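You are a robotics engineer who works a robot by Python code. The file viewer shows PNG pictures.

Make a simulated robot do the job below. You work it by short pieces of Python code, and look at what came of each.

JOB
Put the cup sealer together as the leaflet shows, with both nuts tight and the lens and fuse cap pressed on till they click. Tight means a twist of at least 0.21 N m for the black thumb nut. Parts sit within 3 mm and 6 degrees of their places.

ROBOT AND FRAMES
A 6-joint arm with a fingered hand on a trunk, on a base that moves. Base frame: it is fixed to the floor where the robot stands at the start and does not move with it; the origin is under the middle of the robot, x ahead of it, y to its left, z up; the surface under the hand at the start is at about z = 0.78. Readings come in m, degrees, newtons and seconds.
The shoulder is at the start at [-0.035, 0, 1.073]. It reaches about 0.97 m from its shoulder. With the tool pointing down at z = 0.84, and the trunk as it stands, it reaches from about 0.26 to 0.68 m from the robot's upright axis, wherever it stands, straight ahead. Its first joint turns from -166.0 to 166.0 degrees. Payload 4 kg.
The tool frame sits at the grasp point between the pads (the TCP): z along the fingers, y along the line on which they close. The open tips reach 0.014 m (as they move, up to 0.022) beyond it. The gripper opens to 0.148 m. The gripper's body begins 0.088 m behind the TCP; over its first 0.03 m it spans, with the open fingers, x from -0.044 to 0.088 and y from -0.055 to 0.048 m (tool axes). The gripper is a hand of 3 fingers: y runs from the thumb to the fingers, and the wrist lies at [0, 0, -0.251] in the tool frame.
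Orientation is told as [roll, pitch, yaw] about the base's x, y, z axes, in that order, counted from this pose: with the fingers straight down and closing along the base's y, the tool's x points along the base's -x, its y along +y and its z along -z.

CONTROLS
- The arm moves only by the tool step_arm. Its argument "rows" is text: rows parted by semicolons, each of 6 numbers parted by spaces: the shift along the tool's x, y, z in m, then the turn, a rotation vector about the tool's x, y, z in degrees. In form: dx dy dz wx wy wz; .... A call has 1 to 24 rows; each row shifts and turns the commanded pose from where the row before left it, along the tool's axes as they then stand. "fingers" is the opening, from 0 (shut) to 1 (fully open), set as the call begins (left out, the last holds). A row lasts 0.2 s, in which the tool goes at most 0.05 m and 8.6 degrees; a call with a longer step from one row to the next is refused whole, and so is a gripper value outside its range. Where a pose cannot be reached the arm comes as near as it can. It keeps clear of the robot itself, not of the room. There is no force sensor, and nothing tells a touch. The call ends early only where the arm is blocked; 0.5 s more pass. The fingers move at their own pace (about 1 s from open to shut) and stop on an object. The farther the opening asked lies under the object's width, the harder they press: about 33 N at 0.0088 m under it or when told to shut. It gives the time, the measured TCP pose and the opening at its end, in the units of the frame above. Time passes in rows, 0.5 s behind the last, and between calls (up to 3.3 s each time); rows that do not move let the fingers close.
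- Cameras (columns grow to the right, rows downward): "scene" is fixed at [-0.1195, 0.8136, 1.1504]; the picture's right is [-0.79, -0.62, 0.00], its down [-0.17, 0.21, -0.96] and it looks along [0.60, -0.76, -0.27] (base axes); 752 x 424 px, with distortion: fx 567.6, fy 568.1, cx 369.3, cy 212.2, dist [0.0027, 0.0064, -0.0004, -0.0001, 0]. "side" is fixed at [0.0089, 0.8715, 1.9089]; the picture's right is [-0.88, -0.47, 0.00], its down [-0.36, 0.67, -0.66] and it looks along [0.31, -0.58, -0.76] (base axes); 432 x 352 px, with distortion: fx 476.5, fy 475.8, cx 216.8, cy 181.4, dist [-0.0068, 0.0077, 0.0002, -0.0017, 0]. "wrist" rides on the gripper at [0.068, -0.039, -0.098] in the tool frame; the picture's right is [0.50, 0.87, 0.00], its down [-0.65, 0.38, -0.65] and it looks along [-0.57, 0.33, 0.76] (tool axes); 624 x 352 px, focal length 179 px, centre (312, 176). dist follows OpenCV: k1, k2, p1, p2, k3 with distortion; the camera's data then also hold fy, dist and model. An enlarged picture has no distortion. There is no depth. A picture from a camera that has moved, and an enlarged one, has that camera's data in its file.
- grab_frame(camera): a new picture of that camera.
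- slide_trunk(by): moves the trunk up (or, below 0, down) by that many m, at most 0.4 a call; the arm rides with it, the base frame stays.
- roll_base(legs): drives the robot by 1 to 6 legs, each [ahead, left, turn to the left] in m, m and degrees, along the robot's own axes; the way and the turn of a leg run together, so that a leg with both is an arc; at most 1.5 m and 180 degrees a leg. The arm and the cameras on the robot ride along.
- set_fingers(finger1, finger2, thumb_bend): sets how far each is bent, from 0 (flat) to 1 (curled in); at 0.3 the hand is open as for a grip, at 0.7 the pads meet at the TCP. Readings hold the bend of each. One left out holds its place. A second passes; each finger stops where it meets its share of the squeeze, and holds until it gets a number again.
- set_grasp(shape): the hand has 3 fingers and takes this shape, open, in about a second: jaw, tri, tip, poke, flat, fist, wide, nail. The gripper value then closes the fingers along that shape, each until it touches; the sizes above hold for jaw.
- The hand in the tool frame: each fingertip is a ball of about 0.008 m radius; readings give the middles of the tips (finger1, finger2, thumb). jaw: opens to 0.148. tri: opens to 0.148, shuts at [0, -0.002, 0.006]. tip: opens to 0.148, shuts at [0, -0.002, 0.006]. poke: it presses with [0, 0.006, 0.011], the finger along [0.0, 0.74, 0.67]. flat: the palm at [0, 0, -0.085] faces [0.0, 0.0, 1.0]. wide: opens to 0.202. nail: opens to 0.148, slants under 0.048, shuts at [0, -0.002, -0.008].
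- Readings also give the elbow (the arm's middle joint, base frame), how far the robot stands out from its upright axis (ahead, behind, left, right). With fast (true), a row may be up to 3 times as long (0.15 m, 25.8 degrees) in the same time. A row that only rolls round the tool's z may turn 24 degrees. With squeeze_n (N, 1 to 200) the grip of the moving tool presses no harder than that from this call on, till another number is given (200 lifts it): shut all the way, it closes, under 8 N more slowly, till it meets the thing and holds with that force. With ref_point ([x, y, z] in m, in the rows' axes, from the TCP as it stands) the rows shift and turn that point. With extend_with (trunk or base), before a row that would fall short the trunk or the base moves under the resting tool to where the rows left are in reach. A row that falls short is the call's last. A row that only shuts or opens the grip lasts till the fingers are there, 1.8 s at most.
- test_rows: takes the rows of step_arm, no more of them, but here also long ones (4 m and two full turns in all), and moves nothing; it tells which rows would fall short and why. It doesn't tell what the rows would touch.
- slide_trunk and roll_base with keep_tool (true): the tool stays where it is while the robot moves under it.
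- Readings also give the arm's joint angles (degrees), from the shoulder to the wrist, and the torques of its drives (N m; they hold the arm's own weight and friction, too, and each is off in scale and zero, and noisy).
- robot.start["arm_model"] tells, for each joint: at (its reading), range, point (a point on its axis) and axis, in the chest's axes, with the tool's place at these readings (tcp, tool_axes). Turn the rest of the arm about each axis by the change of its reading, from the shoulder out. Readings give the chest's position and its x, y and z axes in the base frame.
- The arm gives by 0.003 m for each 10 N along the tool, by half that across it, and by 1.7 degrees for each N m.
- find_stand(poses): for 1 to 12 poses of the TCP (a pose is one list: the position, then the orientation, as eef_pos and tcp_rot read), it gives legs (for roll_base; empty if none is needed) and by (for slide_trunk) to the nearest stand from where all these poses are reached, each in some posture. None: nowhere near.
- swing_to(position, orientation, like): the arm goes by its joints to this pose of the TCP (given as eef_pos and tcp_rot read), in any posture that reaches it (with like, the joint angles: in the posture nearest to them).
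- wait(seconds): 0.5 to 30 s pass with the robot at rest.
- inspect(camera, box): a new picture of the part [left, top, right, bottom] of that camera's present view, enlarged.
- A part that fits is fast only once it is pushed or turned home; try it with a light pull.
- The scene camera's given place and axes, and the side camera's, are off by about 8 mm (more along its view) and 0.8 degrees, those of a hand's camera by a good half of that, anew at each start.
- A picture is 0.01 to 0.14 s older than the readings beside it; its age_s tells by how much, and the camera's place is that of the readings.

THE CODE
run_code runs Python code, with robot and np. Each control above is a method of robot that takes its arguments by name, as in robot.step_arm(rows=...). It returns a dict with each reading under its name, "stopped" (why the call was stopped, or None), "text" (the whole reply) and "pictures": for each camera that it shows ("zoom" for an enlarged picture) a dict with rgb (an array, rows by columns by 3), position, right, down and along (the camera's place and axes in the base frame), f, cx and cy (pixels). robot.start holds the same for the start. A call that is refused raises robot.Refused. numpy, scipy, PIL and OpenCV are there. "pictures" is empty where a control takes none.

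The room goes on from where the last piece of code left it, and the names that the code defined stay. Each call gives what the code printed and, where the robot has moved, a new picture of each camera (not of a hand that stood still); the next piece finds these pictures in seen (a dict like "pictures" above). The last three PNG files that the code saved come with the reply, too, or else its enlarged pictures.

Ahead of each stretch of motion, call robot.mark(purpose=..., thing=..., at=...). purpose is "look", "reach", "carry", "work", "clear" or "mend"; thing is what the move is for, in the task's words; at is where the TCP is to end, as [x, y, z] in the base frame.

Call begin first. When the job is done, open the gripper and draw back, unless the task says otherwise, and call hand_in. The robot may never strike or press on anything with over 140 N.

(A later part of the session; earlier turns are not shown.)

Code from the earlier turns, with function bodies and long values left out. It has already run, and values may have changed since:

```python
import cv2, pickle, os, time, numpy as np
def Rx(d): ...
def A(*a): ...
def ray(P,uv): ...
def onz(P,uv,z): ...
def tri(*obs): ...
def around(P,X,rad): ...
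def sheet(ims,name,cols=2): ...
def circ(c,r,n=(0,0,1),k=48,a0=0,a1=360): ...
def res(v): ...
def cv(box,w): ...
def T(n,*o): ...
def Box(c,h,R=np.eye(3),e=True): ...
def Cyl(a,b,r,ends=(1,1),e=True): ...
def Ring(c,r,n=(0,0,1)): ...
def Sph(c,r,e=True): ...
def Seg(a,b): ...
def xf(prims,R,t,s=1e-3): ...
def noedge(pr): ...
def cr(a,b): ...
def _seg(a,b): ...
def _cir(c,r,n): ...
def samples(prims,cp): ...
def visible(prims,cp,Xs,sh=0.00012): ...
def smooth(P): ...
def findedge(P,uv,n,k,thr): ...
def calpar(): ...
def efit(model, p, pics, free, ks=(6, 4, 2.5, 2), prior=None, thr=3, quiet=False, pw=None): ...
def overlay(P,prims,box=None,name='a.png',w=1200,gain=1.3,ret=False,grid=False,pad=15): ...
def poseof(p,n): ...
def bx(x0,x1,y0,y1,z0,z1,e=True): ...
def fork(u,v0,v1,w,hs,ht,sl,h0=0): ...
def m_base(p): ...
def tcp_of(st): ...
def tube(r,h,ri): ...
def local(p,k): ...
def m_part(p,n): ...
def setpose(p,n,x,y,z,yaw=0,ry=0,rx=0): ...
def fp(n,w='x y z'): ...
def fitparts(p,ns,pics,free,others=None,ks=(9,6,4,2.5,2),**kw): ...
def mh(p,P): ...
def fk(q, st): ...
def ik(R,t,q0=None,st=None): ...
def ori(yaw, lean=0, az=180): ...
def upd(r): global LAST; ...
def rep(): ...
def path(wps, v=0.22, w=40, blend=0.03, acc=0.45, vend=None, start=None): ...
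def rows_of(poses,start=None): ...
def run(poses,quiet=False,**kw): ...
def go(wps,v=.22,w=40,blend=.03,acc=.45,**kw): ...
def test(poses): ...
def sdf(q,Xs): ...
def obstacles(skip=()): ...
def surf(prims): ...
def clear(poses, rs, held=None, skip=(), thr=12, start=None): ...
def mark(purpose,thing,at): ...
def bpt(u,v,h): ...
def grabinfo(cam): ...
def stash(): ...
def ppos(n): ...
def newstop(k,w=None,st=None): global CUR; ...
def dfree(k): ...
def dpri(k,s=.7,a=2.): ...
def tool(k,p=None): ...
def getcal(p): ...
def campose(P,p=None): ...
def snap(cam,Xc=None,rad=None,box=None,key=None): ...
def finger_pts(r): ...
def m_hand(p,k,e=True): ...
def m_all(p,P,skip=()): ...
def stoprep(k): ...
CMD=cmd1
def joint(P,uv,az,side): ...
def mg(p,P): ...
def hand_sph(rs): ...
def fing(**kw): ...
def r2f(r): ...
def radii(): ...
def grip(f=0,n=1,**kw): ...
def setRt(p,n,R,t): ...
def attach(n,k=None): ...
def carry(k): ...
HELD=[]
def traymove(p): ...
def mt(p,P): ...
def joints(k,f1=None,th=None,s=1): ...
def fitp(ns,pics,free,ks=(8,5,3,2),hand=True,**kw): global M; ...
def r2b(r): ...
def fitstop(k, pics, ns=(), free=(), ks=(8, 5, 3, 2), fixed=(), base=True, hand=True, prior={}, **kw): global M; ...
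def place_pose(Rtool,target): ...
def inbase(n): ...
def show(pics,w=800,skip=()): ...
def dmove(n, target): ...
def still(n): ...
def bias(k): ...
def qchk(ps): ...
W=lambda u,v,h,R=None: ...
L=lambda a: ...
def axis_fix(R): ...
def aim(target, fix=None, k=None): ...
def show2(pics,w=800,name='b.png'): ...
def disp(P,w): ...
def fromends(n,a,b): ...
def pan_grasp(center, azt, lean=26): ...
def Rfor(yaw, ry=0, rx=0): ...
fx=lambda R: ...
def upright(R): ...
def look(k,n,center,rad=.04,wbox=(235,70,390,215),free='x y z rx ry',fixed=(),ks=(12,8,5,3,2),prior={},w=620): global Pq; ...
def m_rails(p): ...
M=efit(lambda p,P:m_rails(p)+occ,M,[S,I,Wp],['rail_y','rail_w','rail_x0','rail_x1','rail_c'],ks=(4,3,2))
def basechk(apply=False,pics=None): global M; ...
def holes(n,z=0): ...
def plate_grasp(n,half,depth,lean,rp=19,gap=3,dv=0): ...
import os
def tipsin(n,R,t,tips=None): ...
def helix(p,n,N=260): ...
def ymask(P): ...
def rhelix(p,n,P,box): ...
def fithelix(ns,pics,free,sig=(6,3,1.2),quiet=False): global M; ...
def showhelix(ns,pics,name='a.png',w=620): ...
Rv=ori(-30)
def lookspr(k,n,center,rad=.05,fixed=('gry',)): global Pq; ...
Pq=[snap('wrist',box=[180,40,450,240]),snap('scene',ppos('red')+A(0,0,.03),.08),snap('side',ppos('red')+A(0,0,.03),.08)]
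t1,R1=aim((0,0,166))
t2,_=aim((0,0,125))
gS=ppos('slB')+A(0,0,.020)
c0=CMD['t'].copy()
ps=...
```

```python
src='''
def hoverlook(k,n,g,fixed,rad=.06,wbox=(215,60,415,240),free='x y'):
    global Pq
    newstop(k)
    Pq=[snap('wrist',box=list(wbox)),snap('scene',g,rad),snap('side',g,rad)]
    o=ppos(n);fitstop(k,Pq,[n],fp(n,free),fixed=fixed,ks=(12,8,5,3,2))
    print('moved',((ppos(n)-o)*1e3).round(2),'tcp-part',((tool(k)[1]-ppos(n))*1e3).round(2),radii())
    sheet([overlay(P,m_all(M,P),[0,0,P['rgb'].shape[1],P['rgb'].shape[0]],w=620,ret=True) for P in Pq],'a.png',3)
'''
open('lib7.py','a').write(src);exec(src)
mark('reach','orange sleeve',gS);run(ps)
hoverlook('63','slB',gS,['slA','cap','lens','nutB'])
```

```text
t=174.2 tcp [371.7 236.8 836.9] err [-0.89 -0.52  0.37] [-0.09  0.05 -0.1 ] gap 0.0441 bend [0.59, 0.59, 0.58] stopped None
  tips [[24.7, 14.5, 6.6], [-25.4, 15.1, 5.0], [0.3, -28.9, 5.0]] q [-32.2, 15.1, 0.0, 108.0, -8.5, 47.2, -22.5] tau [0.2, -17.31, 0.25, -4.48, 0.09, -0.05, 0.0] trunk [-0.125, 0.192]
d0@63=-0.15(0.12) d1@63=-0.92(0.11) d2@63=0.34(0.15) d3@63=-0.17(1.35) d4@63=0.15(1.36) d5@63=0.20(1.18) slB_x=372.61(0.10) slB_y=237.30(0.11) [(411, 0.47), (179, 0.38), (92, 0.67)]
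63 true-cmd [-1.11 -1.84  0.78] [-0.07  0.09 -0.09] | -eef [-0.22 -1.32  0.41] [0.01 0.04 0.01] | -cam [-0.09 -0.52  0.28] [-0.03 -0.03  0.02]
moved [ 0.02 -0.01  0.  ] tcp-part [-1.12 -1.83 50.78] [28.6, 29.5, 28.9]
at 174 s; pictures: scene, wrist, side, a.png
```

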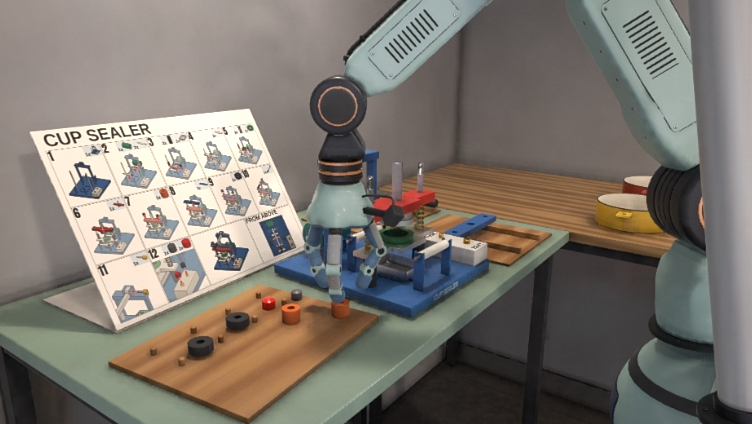

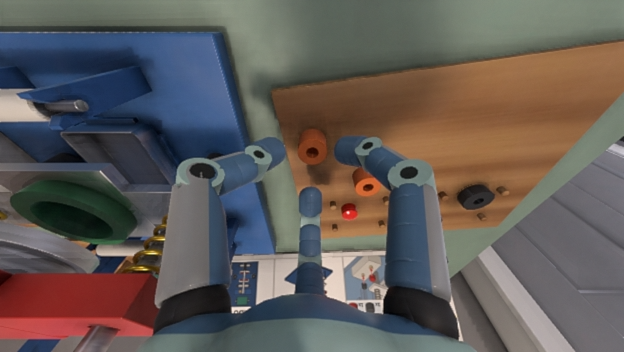

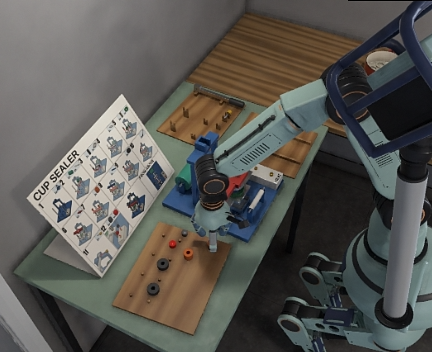

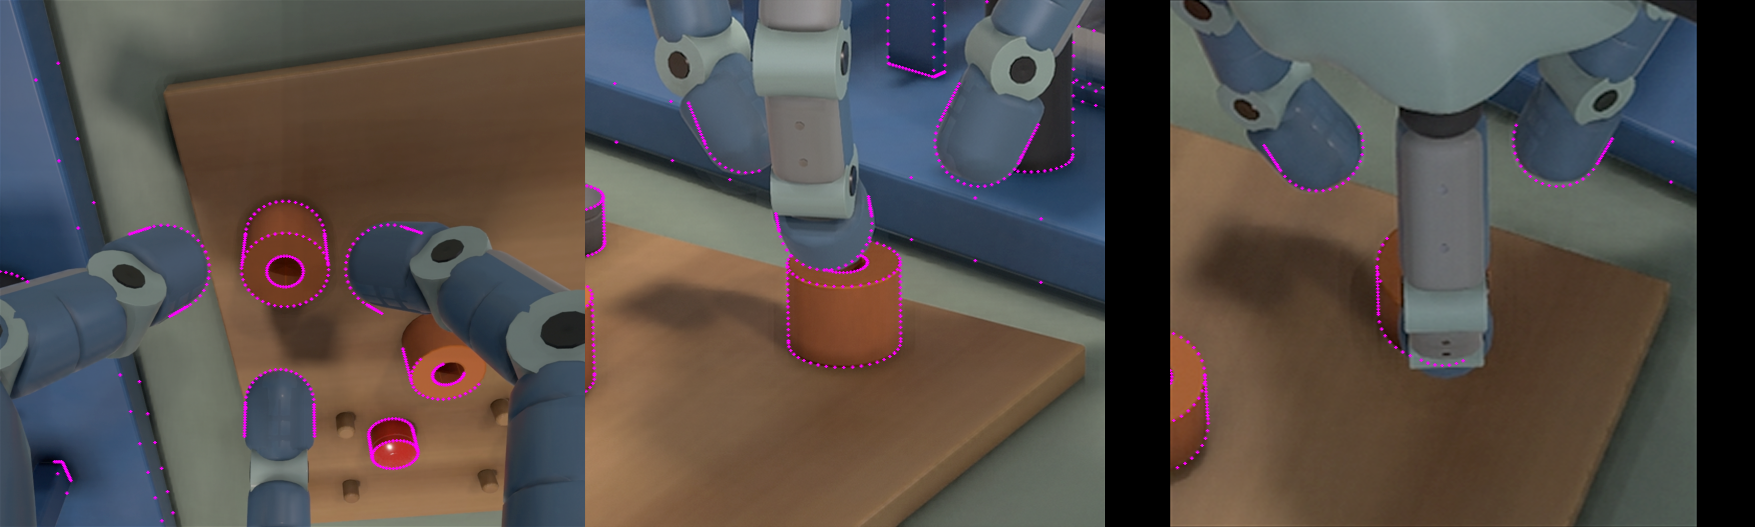

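```python
NC=A(0,.0011,0)
go([(gS-Rv@NC-bias('63')*A(1,1,.3),Rv)],v=.055)
grip(0,squeeze_n=10);print(radii())
look('64','slB',gS,rad=.05,wbox=(215,60,415,240),fixed=['slA','cap','lens','nutB'])
attach('slB','64');print(HELD[2]*1e3,np.degrees(HELD[1][:,2]))
BIAS=A(-.3,0,-.001*1e3)*1e-3;Rp=upright(Rv);c0=CMD['t'].copy()
ps=path([(c0+A(0,.003,.04),None,.12),(W(-16,160,165),Rp),(W(-8,100,212),Rp),(W(0,-70,212),Rp),(W(0,-70,181),Rp,.08)],blend=[.015,.03,.03,.02])
clear([(t+BIAS,R) for t,R in ps],radii(),HELD,thr=20);qchk(ps)
```

```text
t=175.2 tcp [373.5 236.4 807. ] err [ 0.35 -1.81  0.7 ] [-0.05 -0.09 -0.1 ] gap 0.0441 bend [0.59, 0.59, 0.58] stopped None
  tips [[24.7, 14.5, 6.6], [-25.4, 15.1, 5.0], [0.3, -28.9, 5.0]] q [-31.8, 18.2, 0.0, 109.1, -9.1, 43.0, -22.0] tau [0.26, -18.25, 0.37, -4.11, 0.13, 0.01, -0.02] trunk [-0.125, 0.192]
t=176.7 tcp [373.6 236.5 807.3] err [ 0.45 -1.71  1.  ] [-0.05 -0.09 -0.1 ] gap 0.0201 bend [0.65, 0.64, 0.64] stopped None
  tips [[14.2, 8.3, 6.3], [-17.0, 9.9, 5.7], [-0.8, -18.3, 6.4]] q [-31.8, 18.2, 0.0, 109.1, -9.1, 43.0, -22.0] tau [0.32, -17.44, 0.22, -4.11, 0.08, -0.01, -0.04] trunk [-0.125, 0.192]
[16.4, 19.7, 18.3]
d0@64=-0.45(0.16) d1@64=0.37(0.12) d2@64=-0.63(0.17) d3@64=0.13(1.76) d4@64=-0.00(1.60) d5@64=-0.39(1.43) slB_x=374.15(0.29) slB_y=236.56(0.38) slB_z=787.15(0.24) slB_rx=-1.49(1.04) slB_ry=-0.10(0.70) [(304, 0.52), (92, 0.75), (74, 0.51)]
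64 true-cmd [-0.24 -1.16 -0.26] [-0.03 -0.02 -0.11] | -eef [-0.7   0.55 -1.26] [ 0.02  0.06 -0.01] | -cam [-0.21  0.2  -0.  ] [-0.   -0.06 -0.03]
slB in base [-14.17 160.04 -11.59] yaw,ry,rx [-0.21 -0.1  -1.49]
[-1.3091  0.2086 18.8911] [  0.799    1.2263 -57.2771]
rows 14 near: ['table/HELD 6.9 @0.5', 'table/pad30 8.6 @0.5', 'base41/HELD 12.7 @14.0', 'base41/pad30 15.8 @14.0']
q min [-33.  -5.  -0.  96.  -9.  45. -61.   0.] max [  0.  17.  -0. 109.   2.  74. -22.   0.] max step [7. 3. 0. 4. 1. 6. 7. 0.]
at 177 s; pictures: scene, wrist, side, a.png
```

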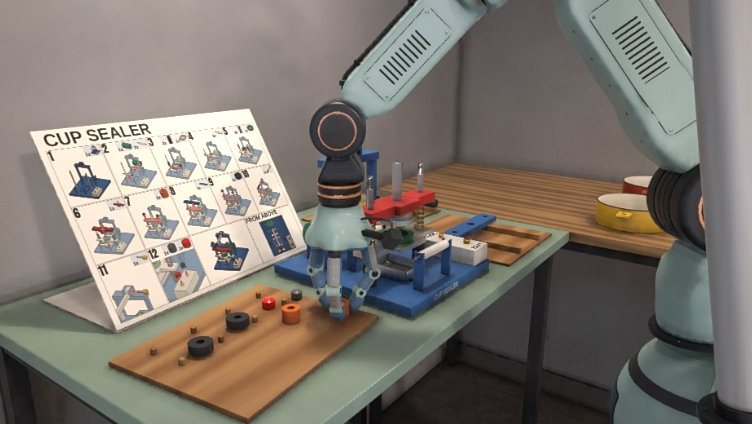

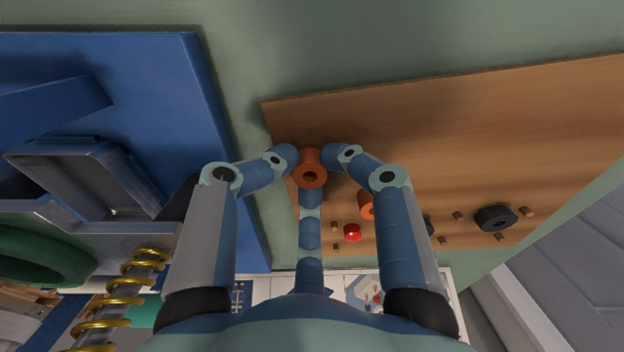

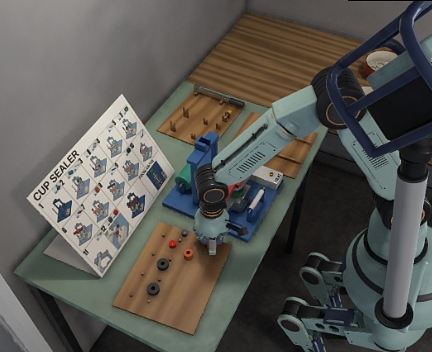

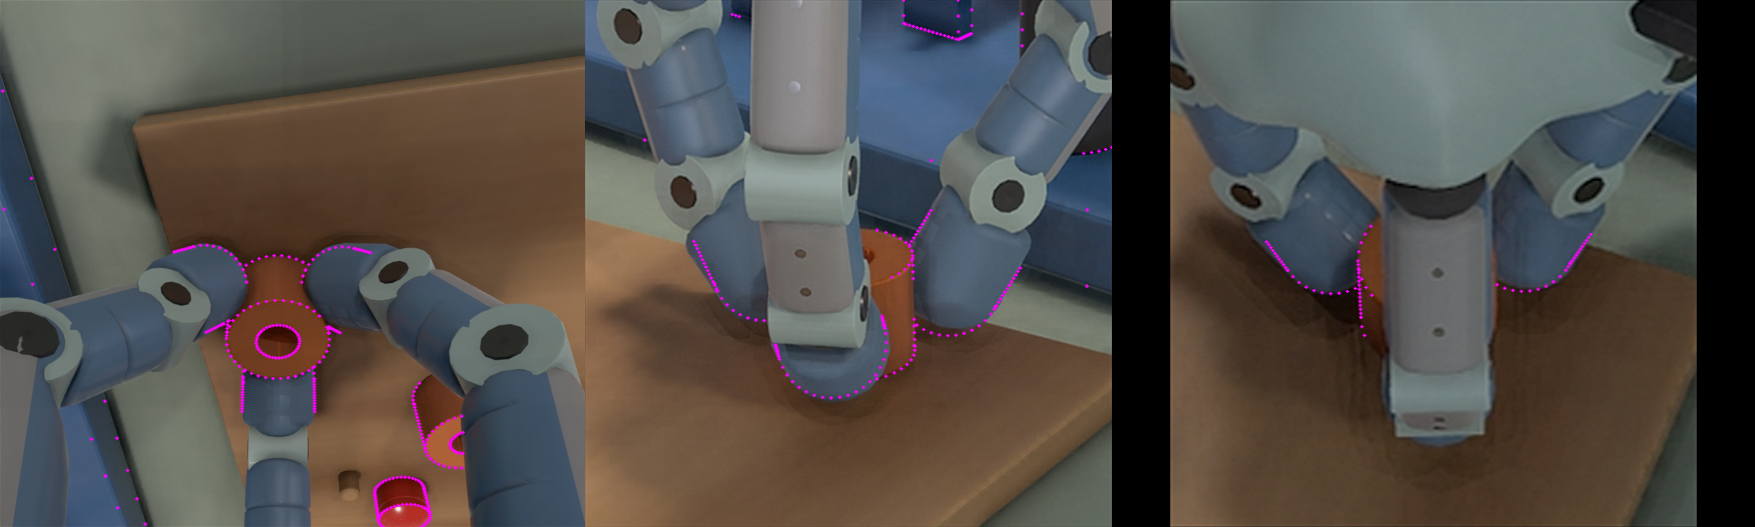

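```python
fitp(['slB'],Pq,fp('slB','x y z'),ks=(3,2),prior={}) if M.update(slB_rx=0,slB_ry=0) is None else 0
attach('slB','64');print(HELD[2]*1e3);Rp=Rv
ps=path([(c0+A(0,.003,.04),None,.12),(W(-16,160,165),Rp),(W(-8,100,212),Rp),(W(0,-70,212),Rp),(W(0,-70,181),Rp,.08)],blend=[.015,.03,.03,.02])
mark('carry','orange sleeve',W(0,-70,124));run(ps)
look('65','slB',bpt(0,-70,185),rad=.045,wbox=(215,40,415,220),fixed=['red','gry'],prior={'slB_rx':(0,1),'slB_ry':(0,1)})
```

```text
slB_x=373.97(0.17) slB_y=237.08(0.10) slB_z=787.33(0.21) [(94, 0.87), (31, 0.46), (26, 0.32)]
[-0.8957  0.5708 18.7109]
t=180.0 tcp [386.7   7.  999.9] err [-1.68  0.48  0.45] [-0.  -0.  -0.1] gap 0.0198 bend [0.66, 0.64, 0.65] stopped None
  tips [[14.2, 8.3, 6.3], [-17.0, 9.9, 5.7], [0.2, -17.0, 5.8]] q [-1.1, -4.2, 0.0, 103.6, -0.2, 68.8, -58.8] tau [1.26, -12.28, 0.28, -5.7, 0.07, -0.04, 0.0] trunk [-0.125, 0.192]
d0@65=0.20(0.12) d1@65=-0.39(0.10) d2@65=0.06(0.14) d3@65=-1.77(0.73) d4@65=3.97(0.74) d5@65=1.24(0.64) slB_x=389.62(0.18) slB_y=5.61(0.24) slB_z=981.37(0.15) slB_rx=-0.21(0.65) slB_ry=0.45(0.51) [(1268, 0.86), (127, 0.45), (95, 0.56)]
65 true-cmd [-1.24 -0.72  0.82] [-0.06  0.29 -0.01] | -eef [ 0.44 -1.19  0.37] [-0.05  0.29  0.09] | -cam [-0.04  0.42 -0.26] [-0.15  0.17  0.05]
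in hand [-2.3213  1.1297 18.8885]
slB in base [  0.47 -70.96 182.63] yaw,ry,rx [-0.17  0.45 -0.21]
at 180 s; pictures: scene, wrist, side, a.png
```

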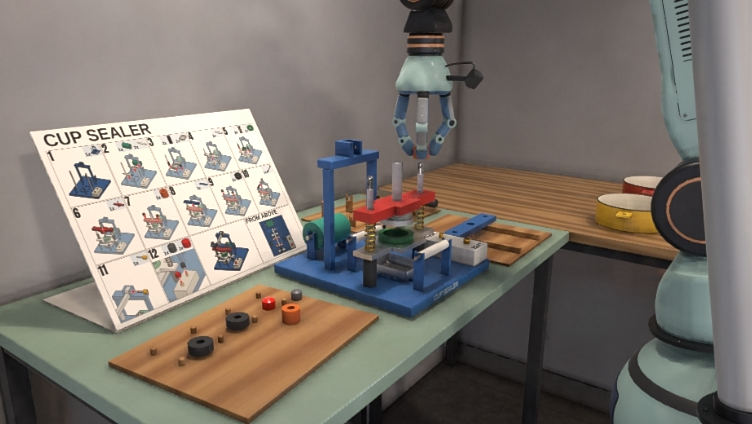

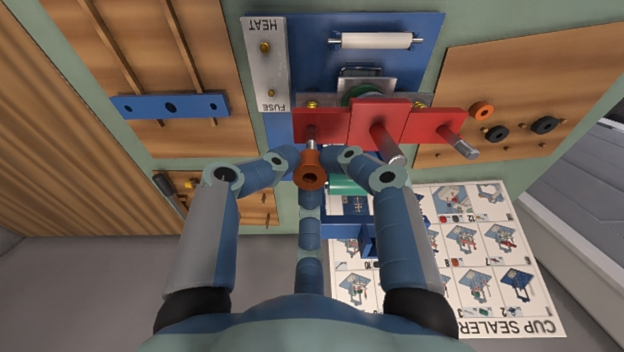

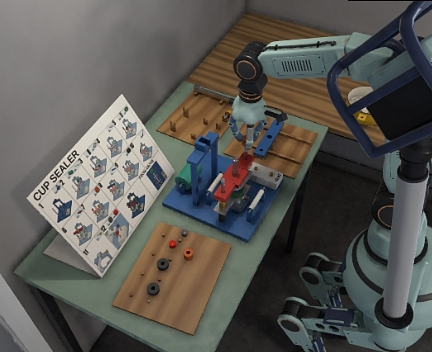

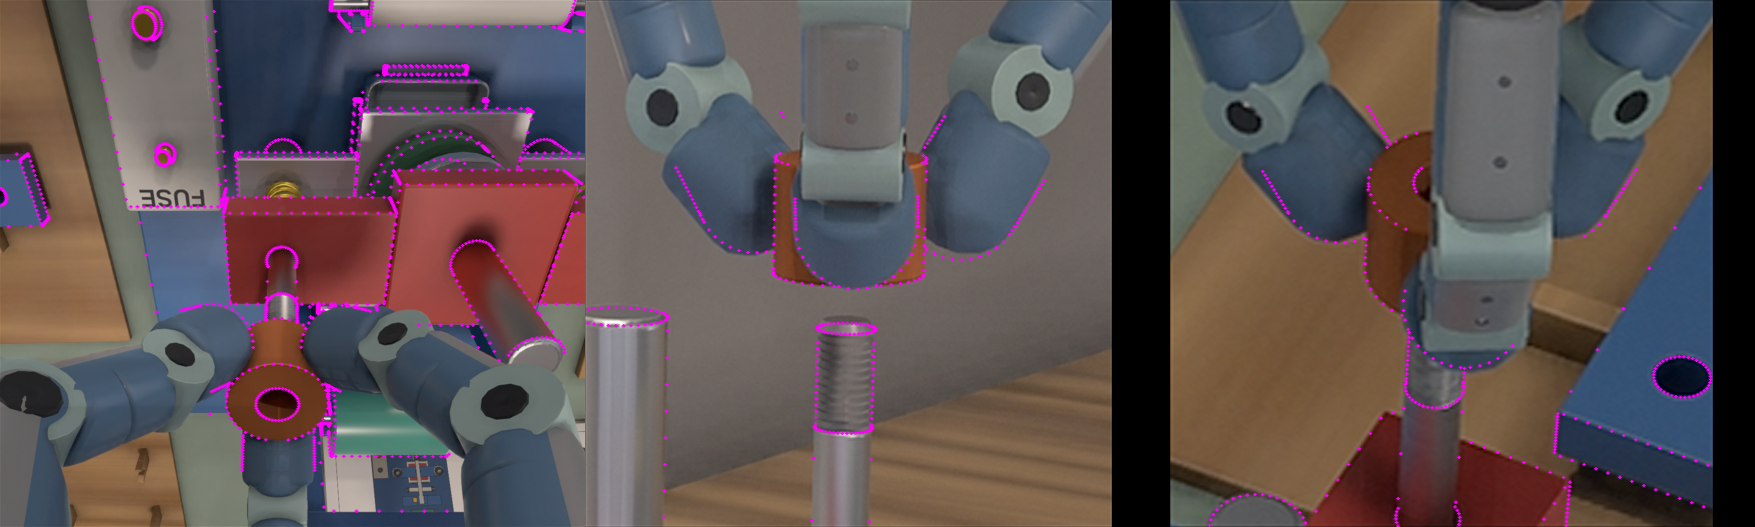

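```python
t1,R1=aim((0,-70,179));t2,_=aim((0,-70,166))
go([(t1,R1),(t2,R1)],v=.03,blend=.002)
look('66','slB',bpt(0,-70,175),rad=.045,wbox=(215,40,415,220),fixed=['red','gry'],prior={'slB_rx':(0,1),'slB_ry':(0,1)})
t2,R1=aim((0,-70,125));clear(path([(t2+bias('66'),R1)]),radii(),thr=16,skip=['slB']);clear([(t2,R1)],27,thr=16,skip=['slB'],start=(t2,R1))
```

```text
t=181.0 tcp [386.6   6.8 983.3] err [-1.3  -0.69  0.48] [-0.  -0.  -0.1] gap 0.0198 bend [0.66, 0.64, 0.65] stopped None
  tips [[14.2, 8.3, 6.3], [-17.0, 9.9, 5.7], [0.2, -17.0, 5.8]] q [-1.1, -3.4, 0.0, 105.6, -0.2, 66.1, -58.7] tau [1.45, -12.92, 0.11, -5.68, 0.09, -0.03, -0.04] trunk [-0.125, 0.192]
d0@66=0.65(0.12) d1@66=0.16(0.12) d2@66=-0.08(0.15) d3@66=-1.29(0.85) d4@66=2.38(0.79) d5@66=1.56(0.65) slB_x=389.88(0.18) slB_y=6.14(0.25) slB_z=964.15(0.16) slB_rx=-0.28(0.66) slB_ry=0.50(0.52) [(1146, 0.87), (118, 0.48), (90, 0.86)]
66 true-cmd [-0.59 -1.19  0.35] [-0.08  0.21 -0.04] | -eef [ 0.71 -0.5  -0.13] [-0.08  0.21  0.06] | -cam [ 0.58  0.83 -0.03] [-0.07  0.06  0.12]
in hand [-2.3534  1.2069 19.004 ]
slB in base [  0.74 -70.43 165.42] yaw,ry,rx [-0.29  0.5  -0.28]
rows 3 near: ['red/pad30 2.9 @3.0', 'base40/pad150 3.8 @3.0', 'base41/pad270 3.9 @0.5']
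rows 1 near: ['red/pad30 2.8 @0.5', 'base40/pad150 11.8 @0.5']
at 181 s; pictures: scene, wrist, side, a.png
```

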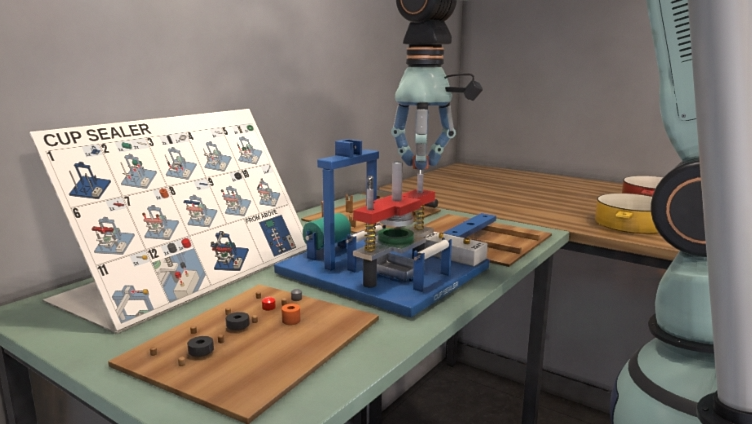

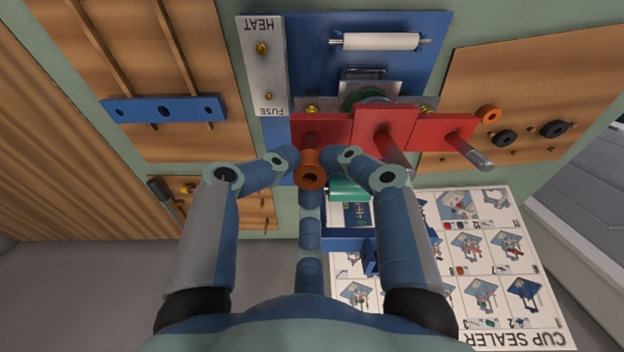

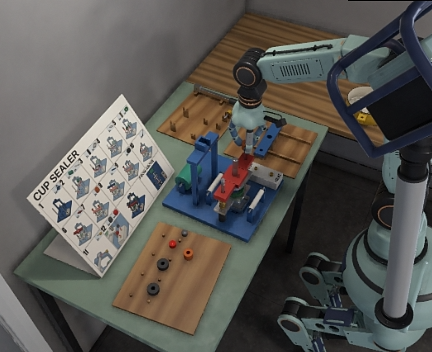

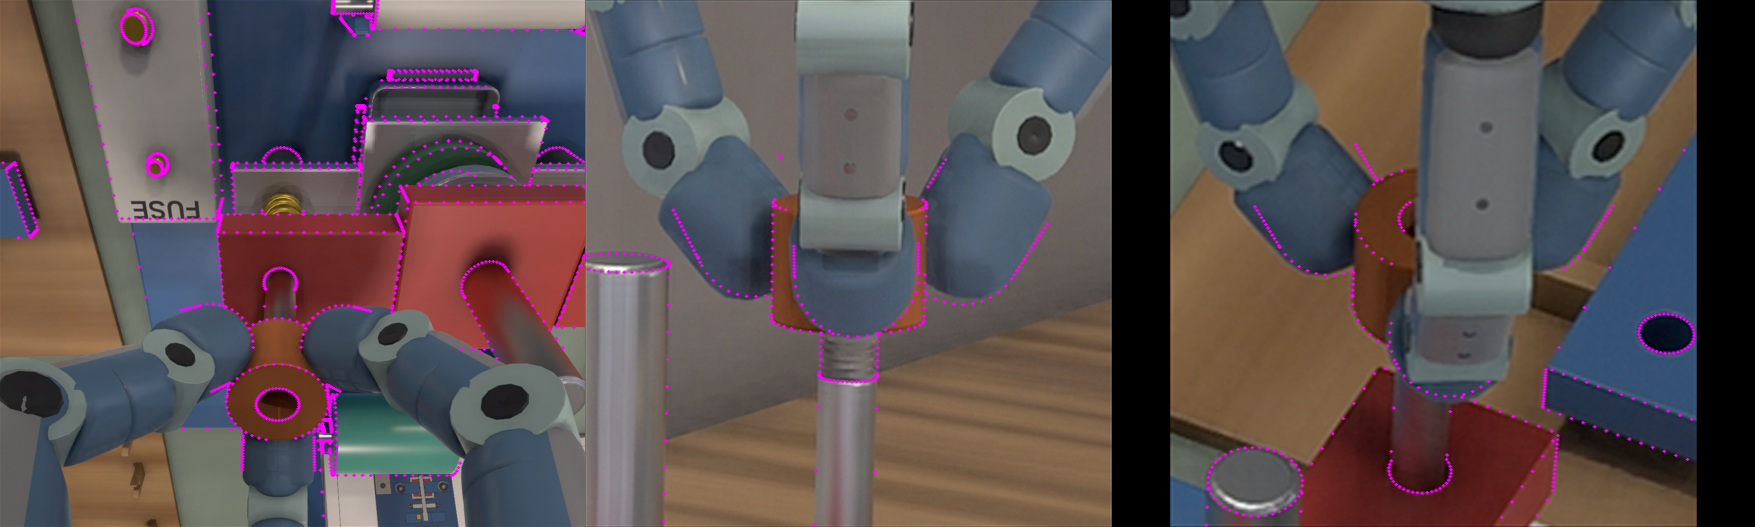

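```python
t1,R1=aim((0.2,-70.1,150));t2,_=aim((0.2,-70.1,125.5))
go([(t1,R1,.035),(t2,R1,.045)],blend=.002)
mark('clear','orange sleeve',CMD['t'])
grip(r2f(29));HELD.clear();setRt(M,'slB',np.eye(3),bpt(0,-70,123.5))
look('67','slB',bpt(0,-70,135),rad=.045,wbox=(215,40,415,220),free='x y z',fixed=['red','gry'])
gS=ppos('slA')+A(0,0,.020);c0=CMD['t'].copy()
ps=path([(c0+A(0,0,.03),Rv,.15),(bpt(-2,-70,225),Rv),(bpt(0,140,222),Rv),(gS+A(0,-.005,.12),Rv),(gS+A(0,0,.03),Rv)],blend=[.01,.02,.06,.03])
clear(ps,radii(),thr=20);qchk(ps)
for y in(-50,-40,-30,-20): print(y,end=' ');clear([(gS,ori(y))],radii(),start=(gS,ori(y)),thr=20)
```

```text
t=182.7 tcp [387.1   7.2 942.9] err [-0.26 -0.62  0.  ] [-0.05 -0.09 -0.1 ] gap 0.0197 bend [0.66, 0.64, 0.65] stopped None
  tips [[14.2, 8.3, 6.3], [-17.0, 9.9, 5.7], [0.2, -17.0, 5.8]] q [-1.2, -1.4, 0.0, 109.9, -0.3, 59.6, -58.5] tau [1.69, -13.85, 0.42, -5.52, 0.15, 0.0, -0.03] trunk [-0.125, 0.192]
t=183.8 tcp [387.    7.3 943.1] err [-0.36 -0.52  0.2 ] [-0.05 -0.09 -0.1 ] gap 0.0421 bend [0.59, 0.58, 0.58] stopped None
  tips [[24.9, 14.8, 6.9], [-25.8, 15.0, 5.3], [-0.2, -29.3, 6.0]] q [-1.2, -1.4, 0.0, 109.9, -0.3, 59.6, -58.5] tau [1.95, -13.24, 0.14, -5.6, 0.14, 0.02, -0.07] trunk [-0.125, 0.192]
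d0@67=-0.34(0.09) d1@67=0.57(0.06) d2@67=0.30(0.11) d3@67=-0.37(0.60) d4@67=2.59(0.74) d5@67=1.49(0.59) slB_x=389.33(0.12) slB_y=6.68(0.09) slB_z=922.43(0.18) [(1219, 0.92), (153, 0.61), (131, 0.61)]
67 true-cmd [-0.91 -0.6   0.37] [-0.07  0.16 -0.05] | -eef [-0.55 -0.08  0.17] [-0.02  0.25  0.05] | -cam [-0.14  1.23  0.43] [-0.02  0.05  0.12]
slB in base [  0.19 -69.89 123.69] yaw,ry,rx [-0.21  0.    0.  ]
rows 14 near: ['slB/pad150 6.7 @0.5', 'red/pad30 9.5 @0.5', 'base40/pad150 14.9 @1.0', 'base41/pad150 15.0 @1.5', 'base80/knuckle150 15.7 @0.5', 'slA/pad30 19.0 @14.0']
q min [-36.  -5.  -0.  89.  -8.  53. -59.   0.] max [ -1.  24.   0. 109.  -0.  74. -20.   0.] max step [7. 5. 0. 4. 1. 6. 7. 0.]
-50 rows 1 near: ['table/pad30 3.1 @0.5', 'lens/pad150 5.9 @1.0', 'slA/pad30 7.9 @1.0', 'peg1/pad150 12.4 @1.0']
-40 rows 1 near: ['table/pad30 3.1 @0.5', 'lens/pad150 4.6 @0.5', 'slA/pad30 7.9 @1.0', 'peg1/pad150 16.0 @1.0']
-30 rows 1 near: ['table/pad30 3.1 @0.5', 'lens/pad150 5.7 @1.0', 'slA/pad30 7.9 @1.0']
-20 rows 1 near: ['table/pad30 3.1 @0.5', 'slA/pad30 7.9 @1.0', 'lens/pad150 8.7 @0.5', 'peg3/pad150 15.4 @1.0']
at 184 s; pictures: scene, wrist, side, a.png
```

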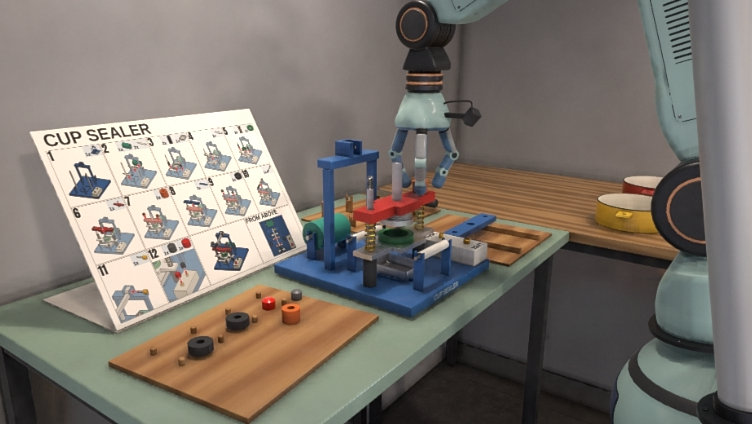

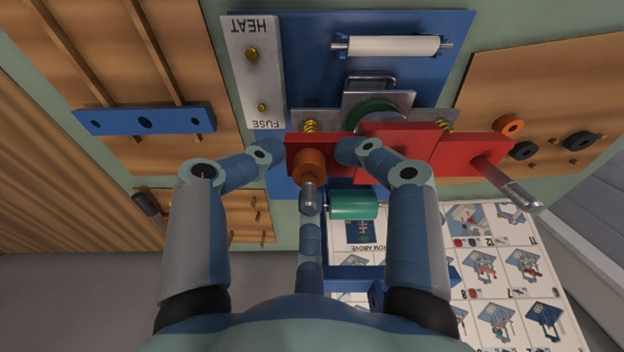

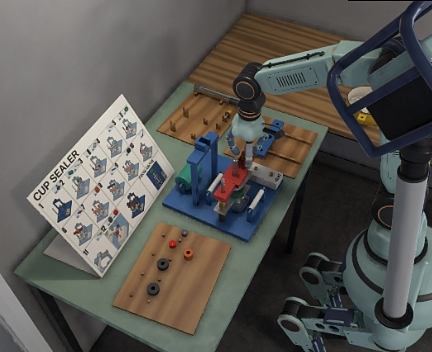

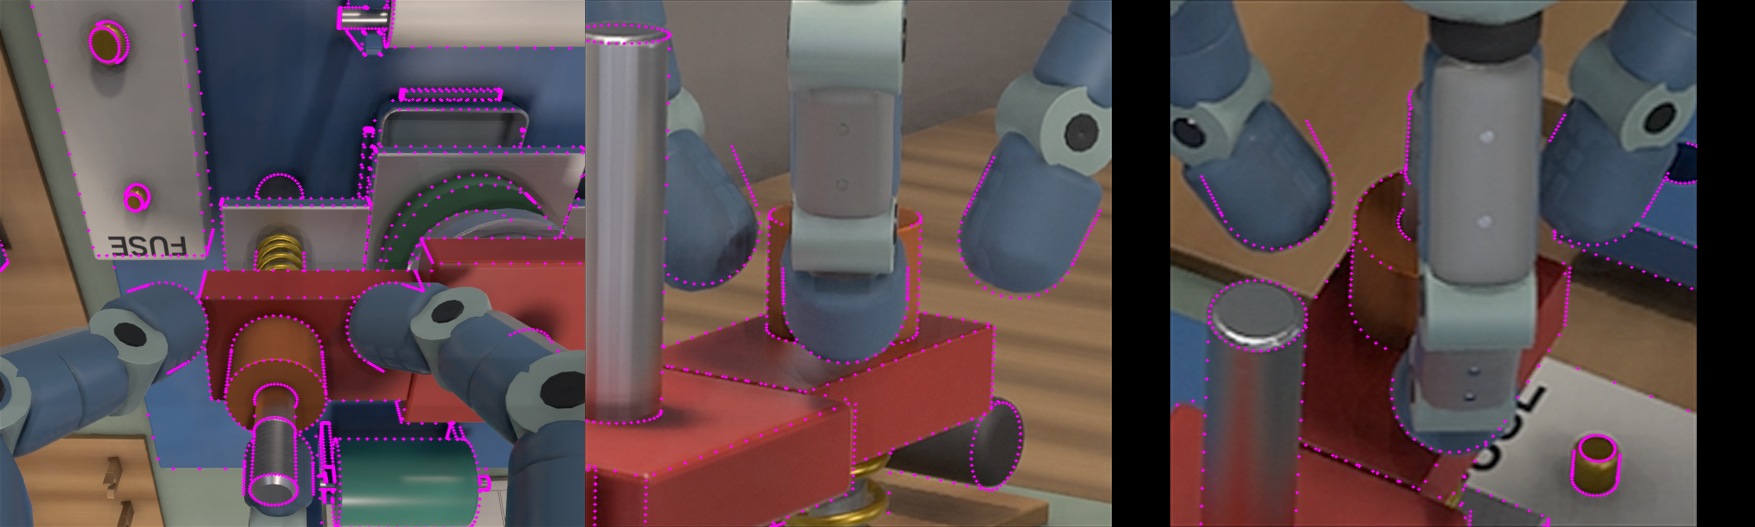

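```python
Rg=ori(-15)
ps=path([(c0+A(0,0,.03),Rv,.15),(bpt(-2,-70,225),Rv),(bpt(0,140,222),ori(-22)),(gS+A(0,-.005,.12),Rg),(gS+A(0,0,.03),Rg)],blend=[.01,.02,.06,.03])
mark('reach','orange sleeve',gS);run(ps)
hoverlook('68','slA',gS,['cap','lens','nutB','nutA']);clear([(gS,Rg)],radii(),thr=20)
```

```text
t=187.1 tcp [415.5 294.8 836.1] err [ 0.67  0.19 -0.35] [-0.17 -0.26 -0.  ] gap 0.0421 bend [0.59, 0.58, 0.58] stopped None
  tips [[25.1, 14.1, 5.5], [-25.3, 15.1, 5.2], [-0.2, -29.3, 6.0]] q [-35.3, 24.0, 0.0, 93.4, -8.8, 53.1, -34.9] tau [0.2, -20.29, 0.32, -4.79, 0.18, -0.03, -0.1] trunk [-0.125, 0.192]
d0@68=-0.41(0.13) d1@68=-0.16(0.11) d2@68=-0.60(0.19) d3@68=-0.72(1.64) d4@68=0.60(1.67) d5@68=0.09(1.40) slA_x=414.87(0.10) slA_y=294.65(0.10) [(403, 0.65), (154, 0.38), (117, 0.35)]
68 true-cmd [-0.34 -0.33 -1.12] [-0.19 -0.21 -0.02] | -eef [-1.01 -0.52 -0.77] [-0.02  0.05 -0.02] | -cam [ 0.19  0.21 -0.43] [-0.06  0.02  0.03]
moved [0.04 0.04 0.  ] tcp-part [-0.38 -0.36 48.88] [28.8, 29.5, 29.3]
rows 1 near: ['table/pad30 3.1 @1.0', 'slA/pad30 7.7 @1.0', 'lens/pad150 11.0 @1.0', 'peg3/pad150 13.1 @1.0']
at 187 s; pictures: scene, wrist, side, a.png
```

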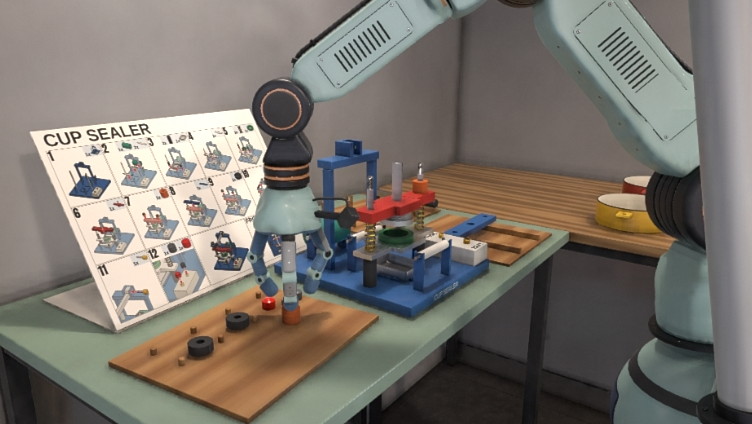

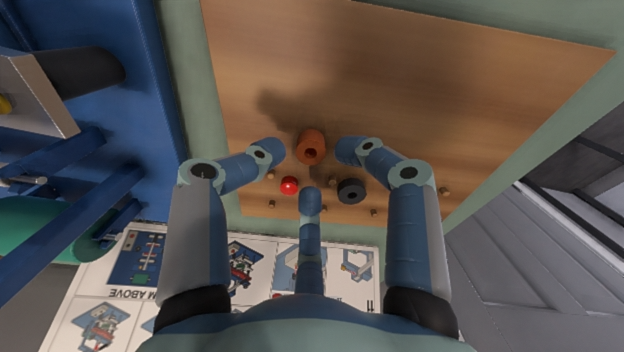

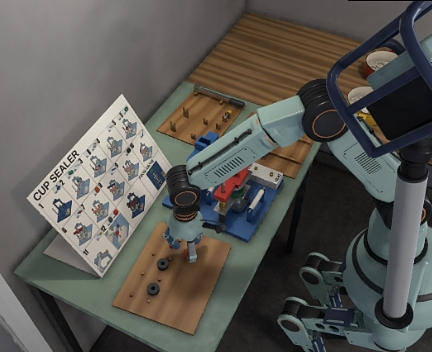

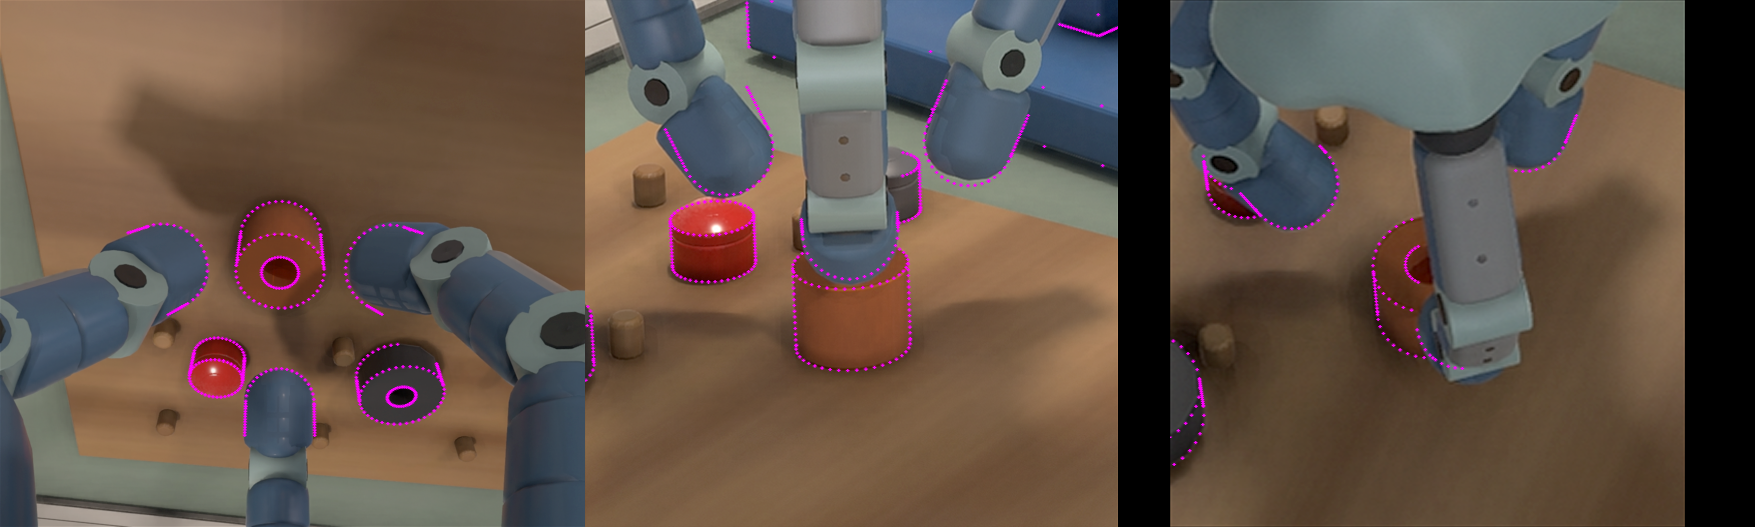

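```python
NC=A(-.0004,.0008,0)
go([(gS-Rg@NC-bias('68'),Rg)],v=.055,quiet=True)
grip(0,squeeze_n=10);print(radii())
look('69','slA',gS,rad=.05,wbox=(215,60,415,240),free='x y z',fixed=['cap','lens','nutB','nutA'])
attach('slA','69');print(HELD[2]*1e3)
BIAS=A(-.5,-.5,0)*1e-3;Rp=Rv;c0=CMD['t'].copy()
ps=path([(c0+A(0,0,.04),None,.12),(W(10,170,165),Rp),(W(0,70,210),Rp),(W(0,70,181),Rp,.08)],blend=[.015,.04,.02])
clear([(t+BIAS,R) for t,R in ps],radii(),HELD,thr=20);qchk(ps)
assert min(radii())>15
mark('carry','orange sleeve',W(0,70,124));run(ps)
look('70','slA',bpt(0,70,185),rad=.045,wbox=(215,40,415,220),fixed=['red','gry','slB'],prior={'slA_rx':(0,1),'slA_ry':(0,1)})
```

```text
t=189.4 tcp [414.4 293.6 808.3] err [-0.18 -0.67  0.73] [-0.17 -0.26 -0.1 ] gap 0.0215 bend [0.64, 0.66, 0.64] stopped None
  tips [[15.4, 10.0, 6.1], [-13.5, 9.3, 5.3], [-0.4, -17.4, 6.0]] q [-34.9, 26.2, 0.0, 94.9, -9.2, 49.3, -34.6] tau [-0.14, -19.94, 0.31, -4.64, 0.09, 0.0, -0.07] trunk [-0.125, 0.192]
[18.4, 16.4, 17.4]
d0@69=-0.16(0.16) d1@69=-0.59(0.12) d2@69=0.06(0.17) d3@69=-0.11(1.68) d4@69=-0.06(1.81) d5@69=0.07(1.66) slA_x=412.22(0.18) slA_y=293.53(0.14) slA_z=786.61(0.25) [(301, 0.73), (59, 0.55), (69, 0.8)]
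69 true-cmd [-1.23 -0.63 -0.4 ] [-0.15 -0.19 -0.09] | -eef [-1.06  0.03 -1.13] [0.03 0.07 0.01] | -cam [ 0.73 -1.21  1.26] [-0.04 -0.08 -0.  ]
slA in base [ 24.11 216.88 -12.12] yaw,ry,rx [-0.21  0.    0.  ]
[ 1.1405 -0.355  20.5507]
rows 11 near: ['table/HELD 7.2 @0.5', 'table/pad150 10.2 @0.5', 'base1/HELD 12.7 @11.0', 'base1/pad270 16.8 @11.0']
q min [-35.  -0.  -0.  91.  -9.  51. -37.   0.] max [-22.  25.   0.  99.  -5.  74. -27.   0.] max step [4. 4. 0. 2. 1. 5. 4. 0.]
t=192.1 tcp [ 389.   147.3 1000.4] err [-1.31  0.49  0.11] [-0.05 -0.09  0.  ] gap 0.0225 bend [0.65, 0.66, 0.64] stopped None
  tips [[15.7, 9.7, 4.5], [-14.2, 8.3, 4.9], [0.0, -17.6, 5.5]] q [-22.3, 0.4, 0.0, 98.6, -4.8, 70.1, -36.6] tau [1.24, -14.46, 0.38, -5.47, 0.15, 0.09, -0.06] trunk [-0.125, 0.192]
d0@70=-0.34(0.14) d1@70=-0.20(0.12) d2@70=-0.11(0.19) d3@70=-1.06(0.93) d4@70=1.36(0.89) d5@70=0.29(0.96) slA_x=387.12(0.18) slA_y=146.55(0.23) slA_z=980.95(0.14) slA_rx=0.52(0.58) slA_ry=-0.31(0.50) [(904, 0.91), (111, 0.62), (73, 0.65)]
70 true-cmd [-1.82 -0.3  -0.14] [-0.07  0.1   0.07] | -eef [-0.51 -0.79 -0.26] [-0.02  0.19  0.07] | -cam [-0.17  0.4   0.03] [-0.1  -0.03 -0.03]
in hand [ 1.1885 -0.6034 19.1981]
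slA in base [ -1.52  69.99 182.21] yaw,ry,rx [-15.06  -0.31   0.52]
at 192 s; pictures: scene, wrist, side, a.png
```

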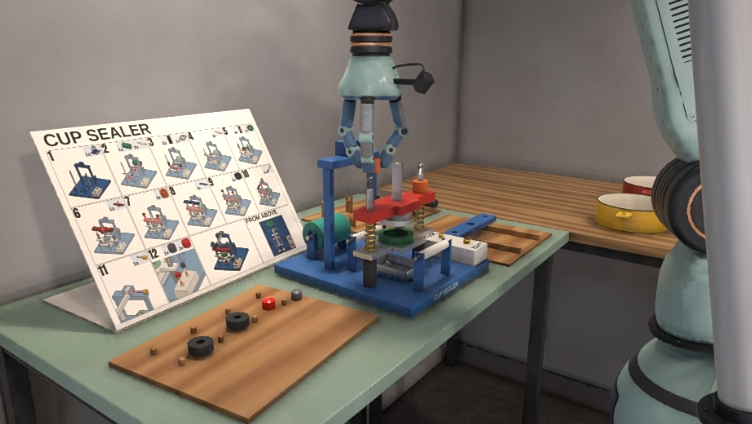

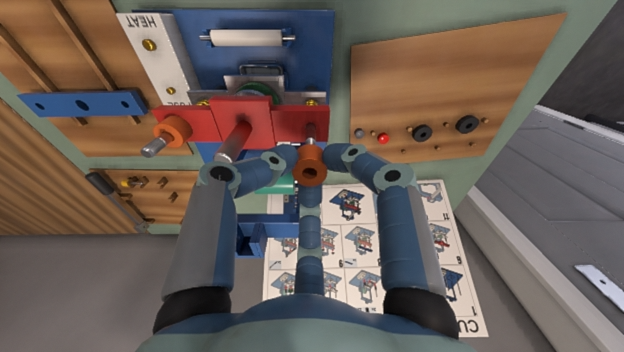

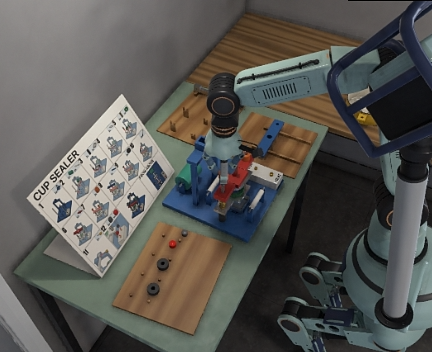

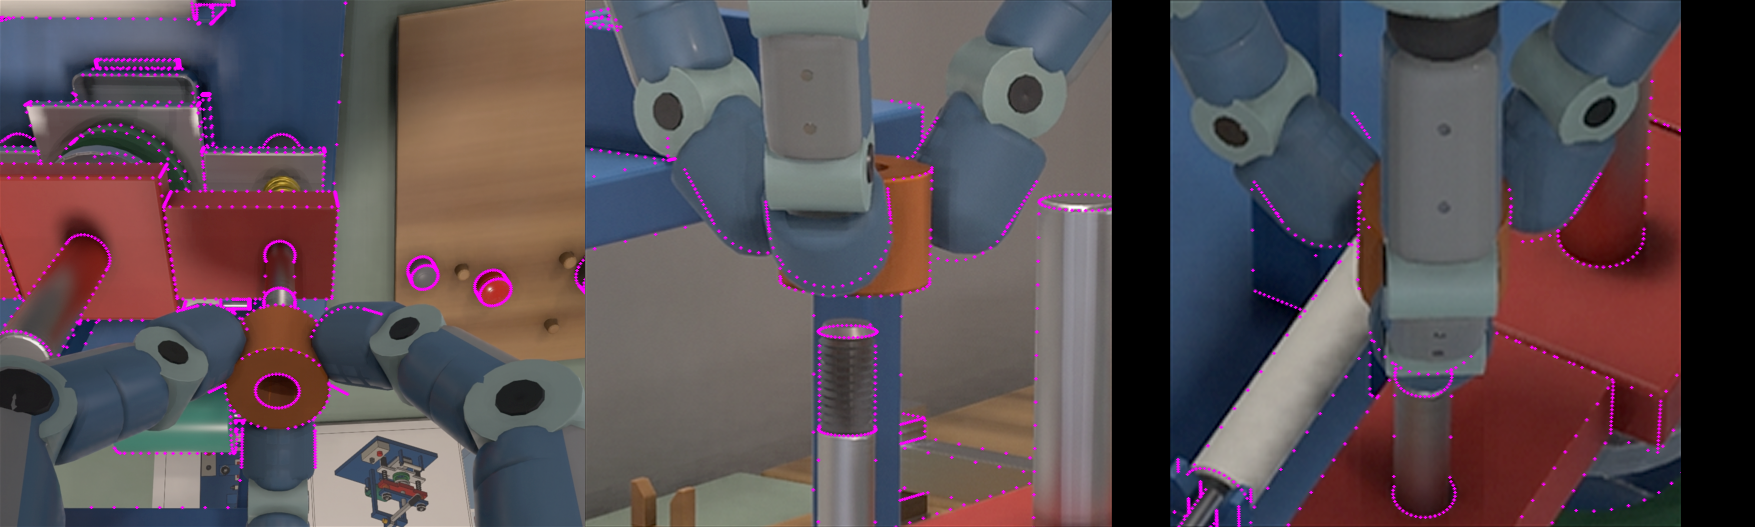

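```python
t1,R1=aim((-.2,70,179));t2,_=aim((-.2,70,166))
go([(t1,R1),(t2,R1)],v=.03,blend=.002)
look('71','slA',bpt(0,70,175),rad=.045,wbox=(215,40,415,220),fixed=['red','gry','slB'],prior={'slA_rx':(0,1),'slA_ry':(0,1)})
```

```text
t=193.1 tcp [391.8 147.7 983.7] err [ 0.18  0.88 -0.38] [-0.05 -0.09  0.  ] gap 0.0231 bend [0.65, 0.66, 0.63] stopped None
  tips [[16.5, 9.2, 5.2], [-14.2, 8.3, 4.9], [0.0, -19.1, 5.3]] q [-22.1, 1.4, 0.0, 100.1, -4.8, 67.6, -36.6] tau [0.58, -14.54, 0.13, -5.77, 0.11, 0.01, -0.03] trunk [-0.125, 0.192]
d0@71=-0.45(0.13) d1@71=-0.63(0.13) d2@71=0.05(0.18) d3@71=-1.62(0.98) d4@71=3.33(0.88) d5@71=0.94(0.87) slA_x=388.82(0.18) slA_y=146.51(0.23) slA_z=964.66(0.15) slA_rx=0.24(0.57) slA_ry=0.02(0.50) [(763, 0.84), (122, 0.55), (82, 0.41)]
71 true-cmd [-0.98  0.02 -0.36] [-0.11  0.21  0.12] | -eef [-1.16 -0.86  0.02] [-0.06  0.29  0.12] | -cam [ 0.26 -0.4   0.08] [-0.13  0.09 -0.02]
in hand [ 1.3773 -1.1297 19.0643]
slA in base [  0.18  69.94 165.92] yaw,ry,rx [-15.06   0.02   0.24]
at 193 s; pictures: scene, wrist, side, a.png
```

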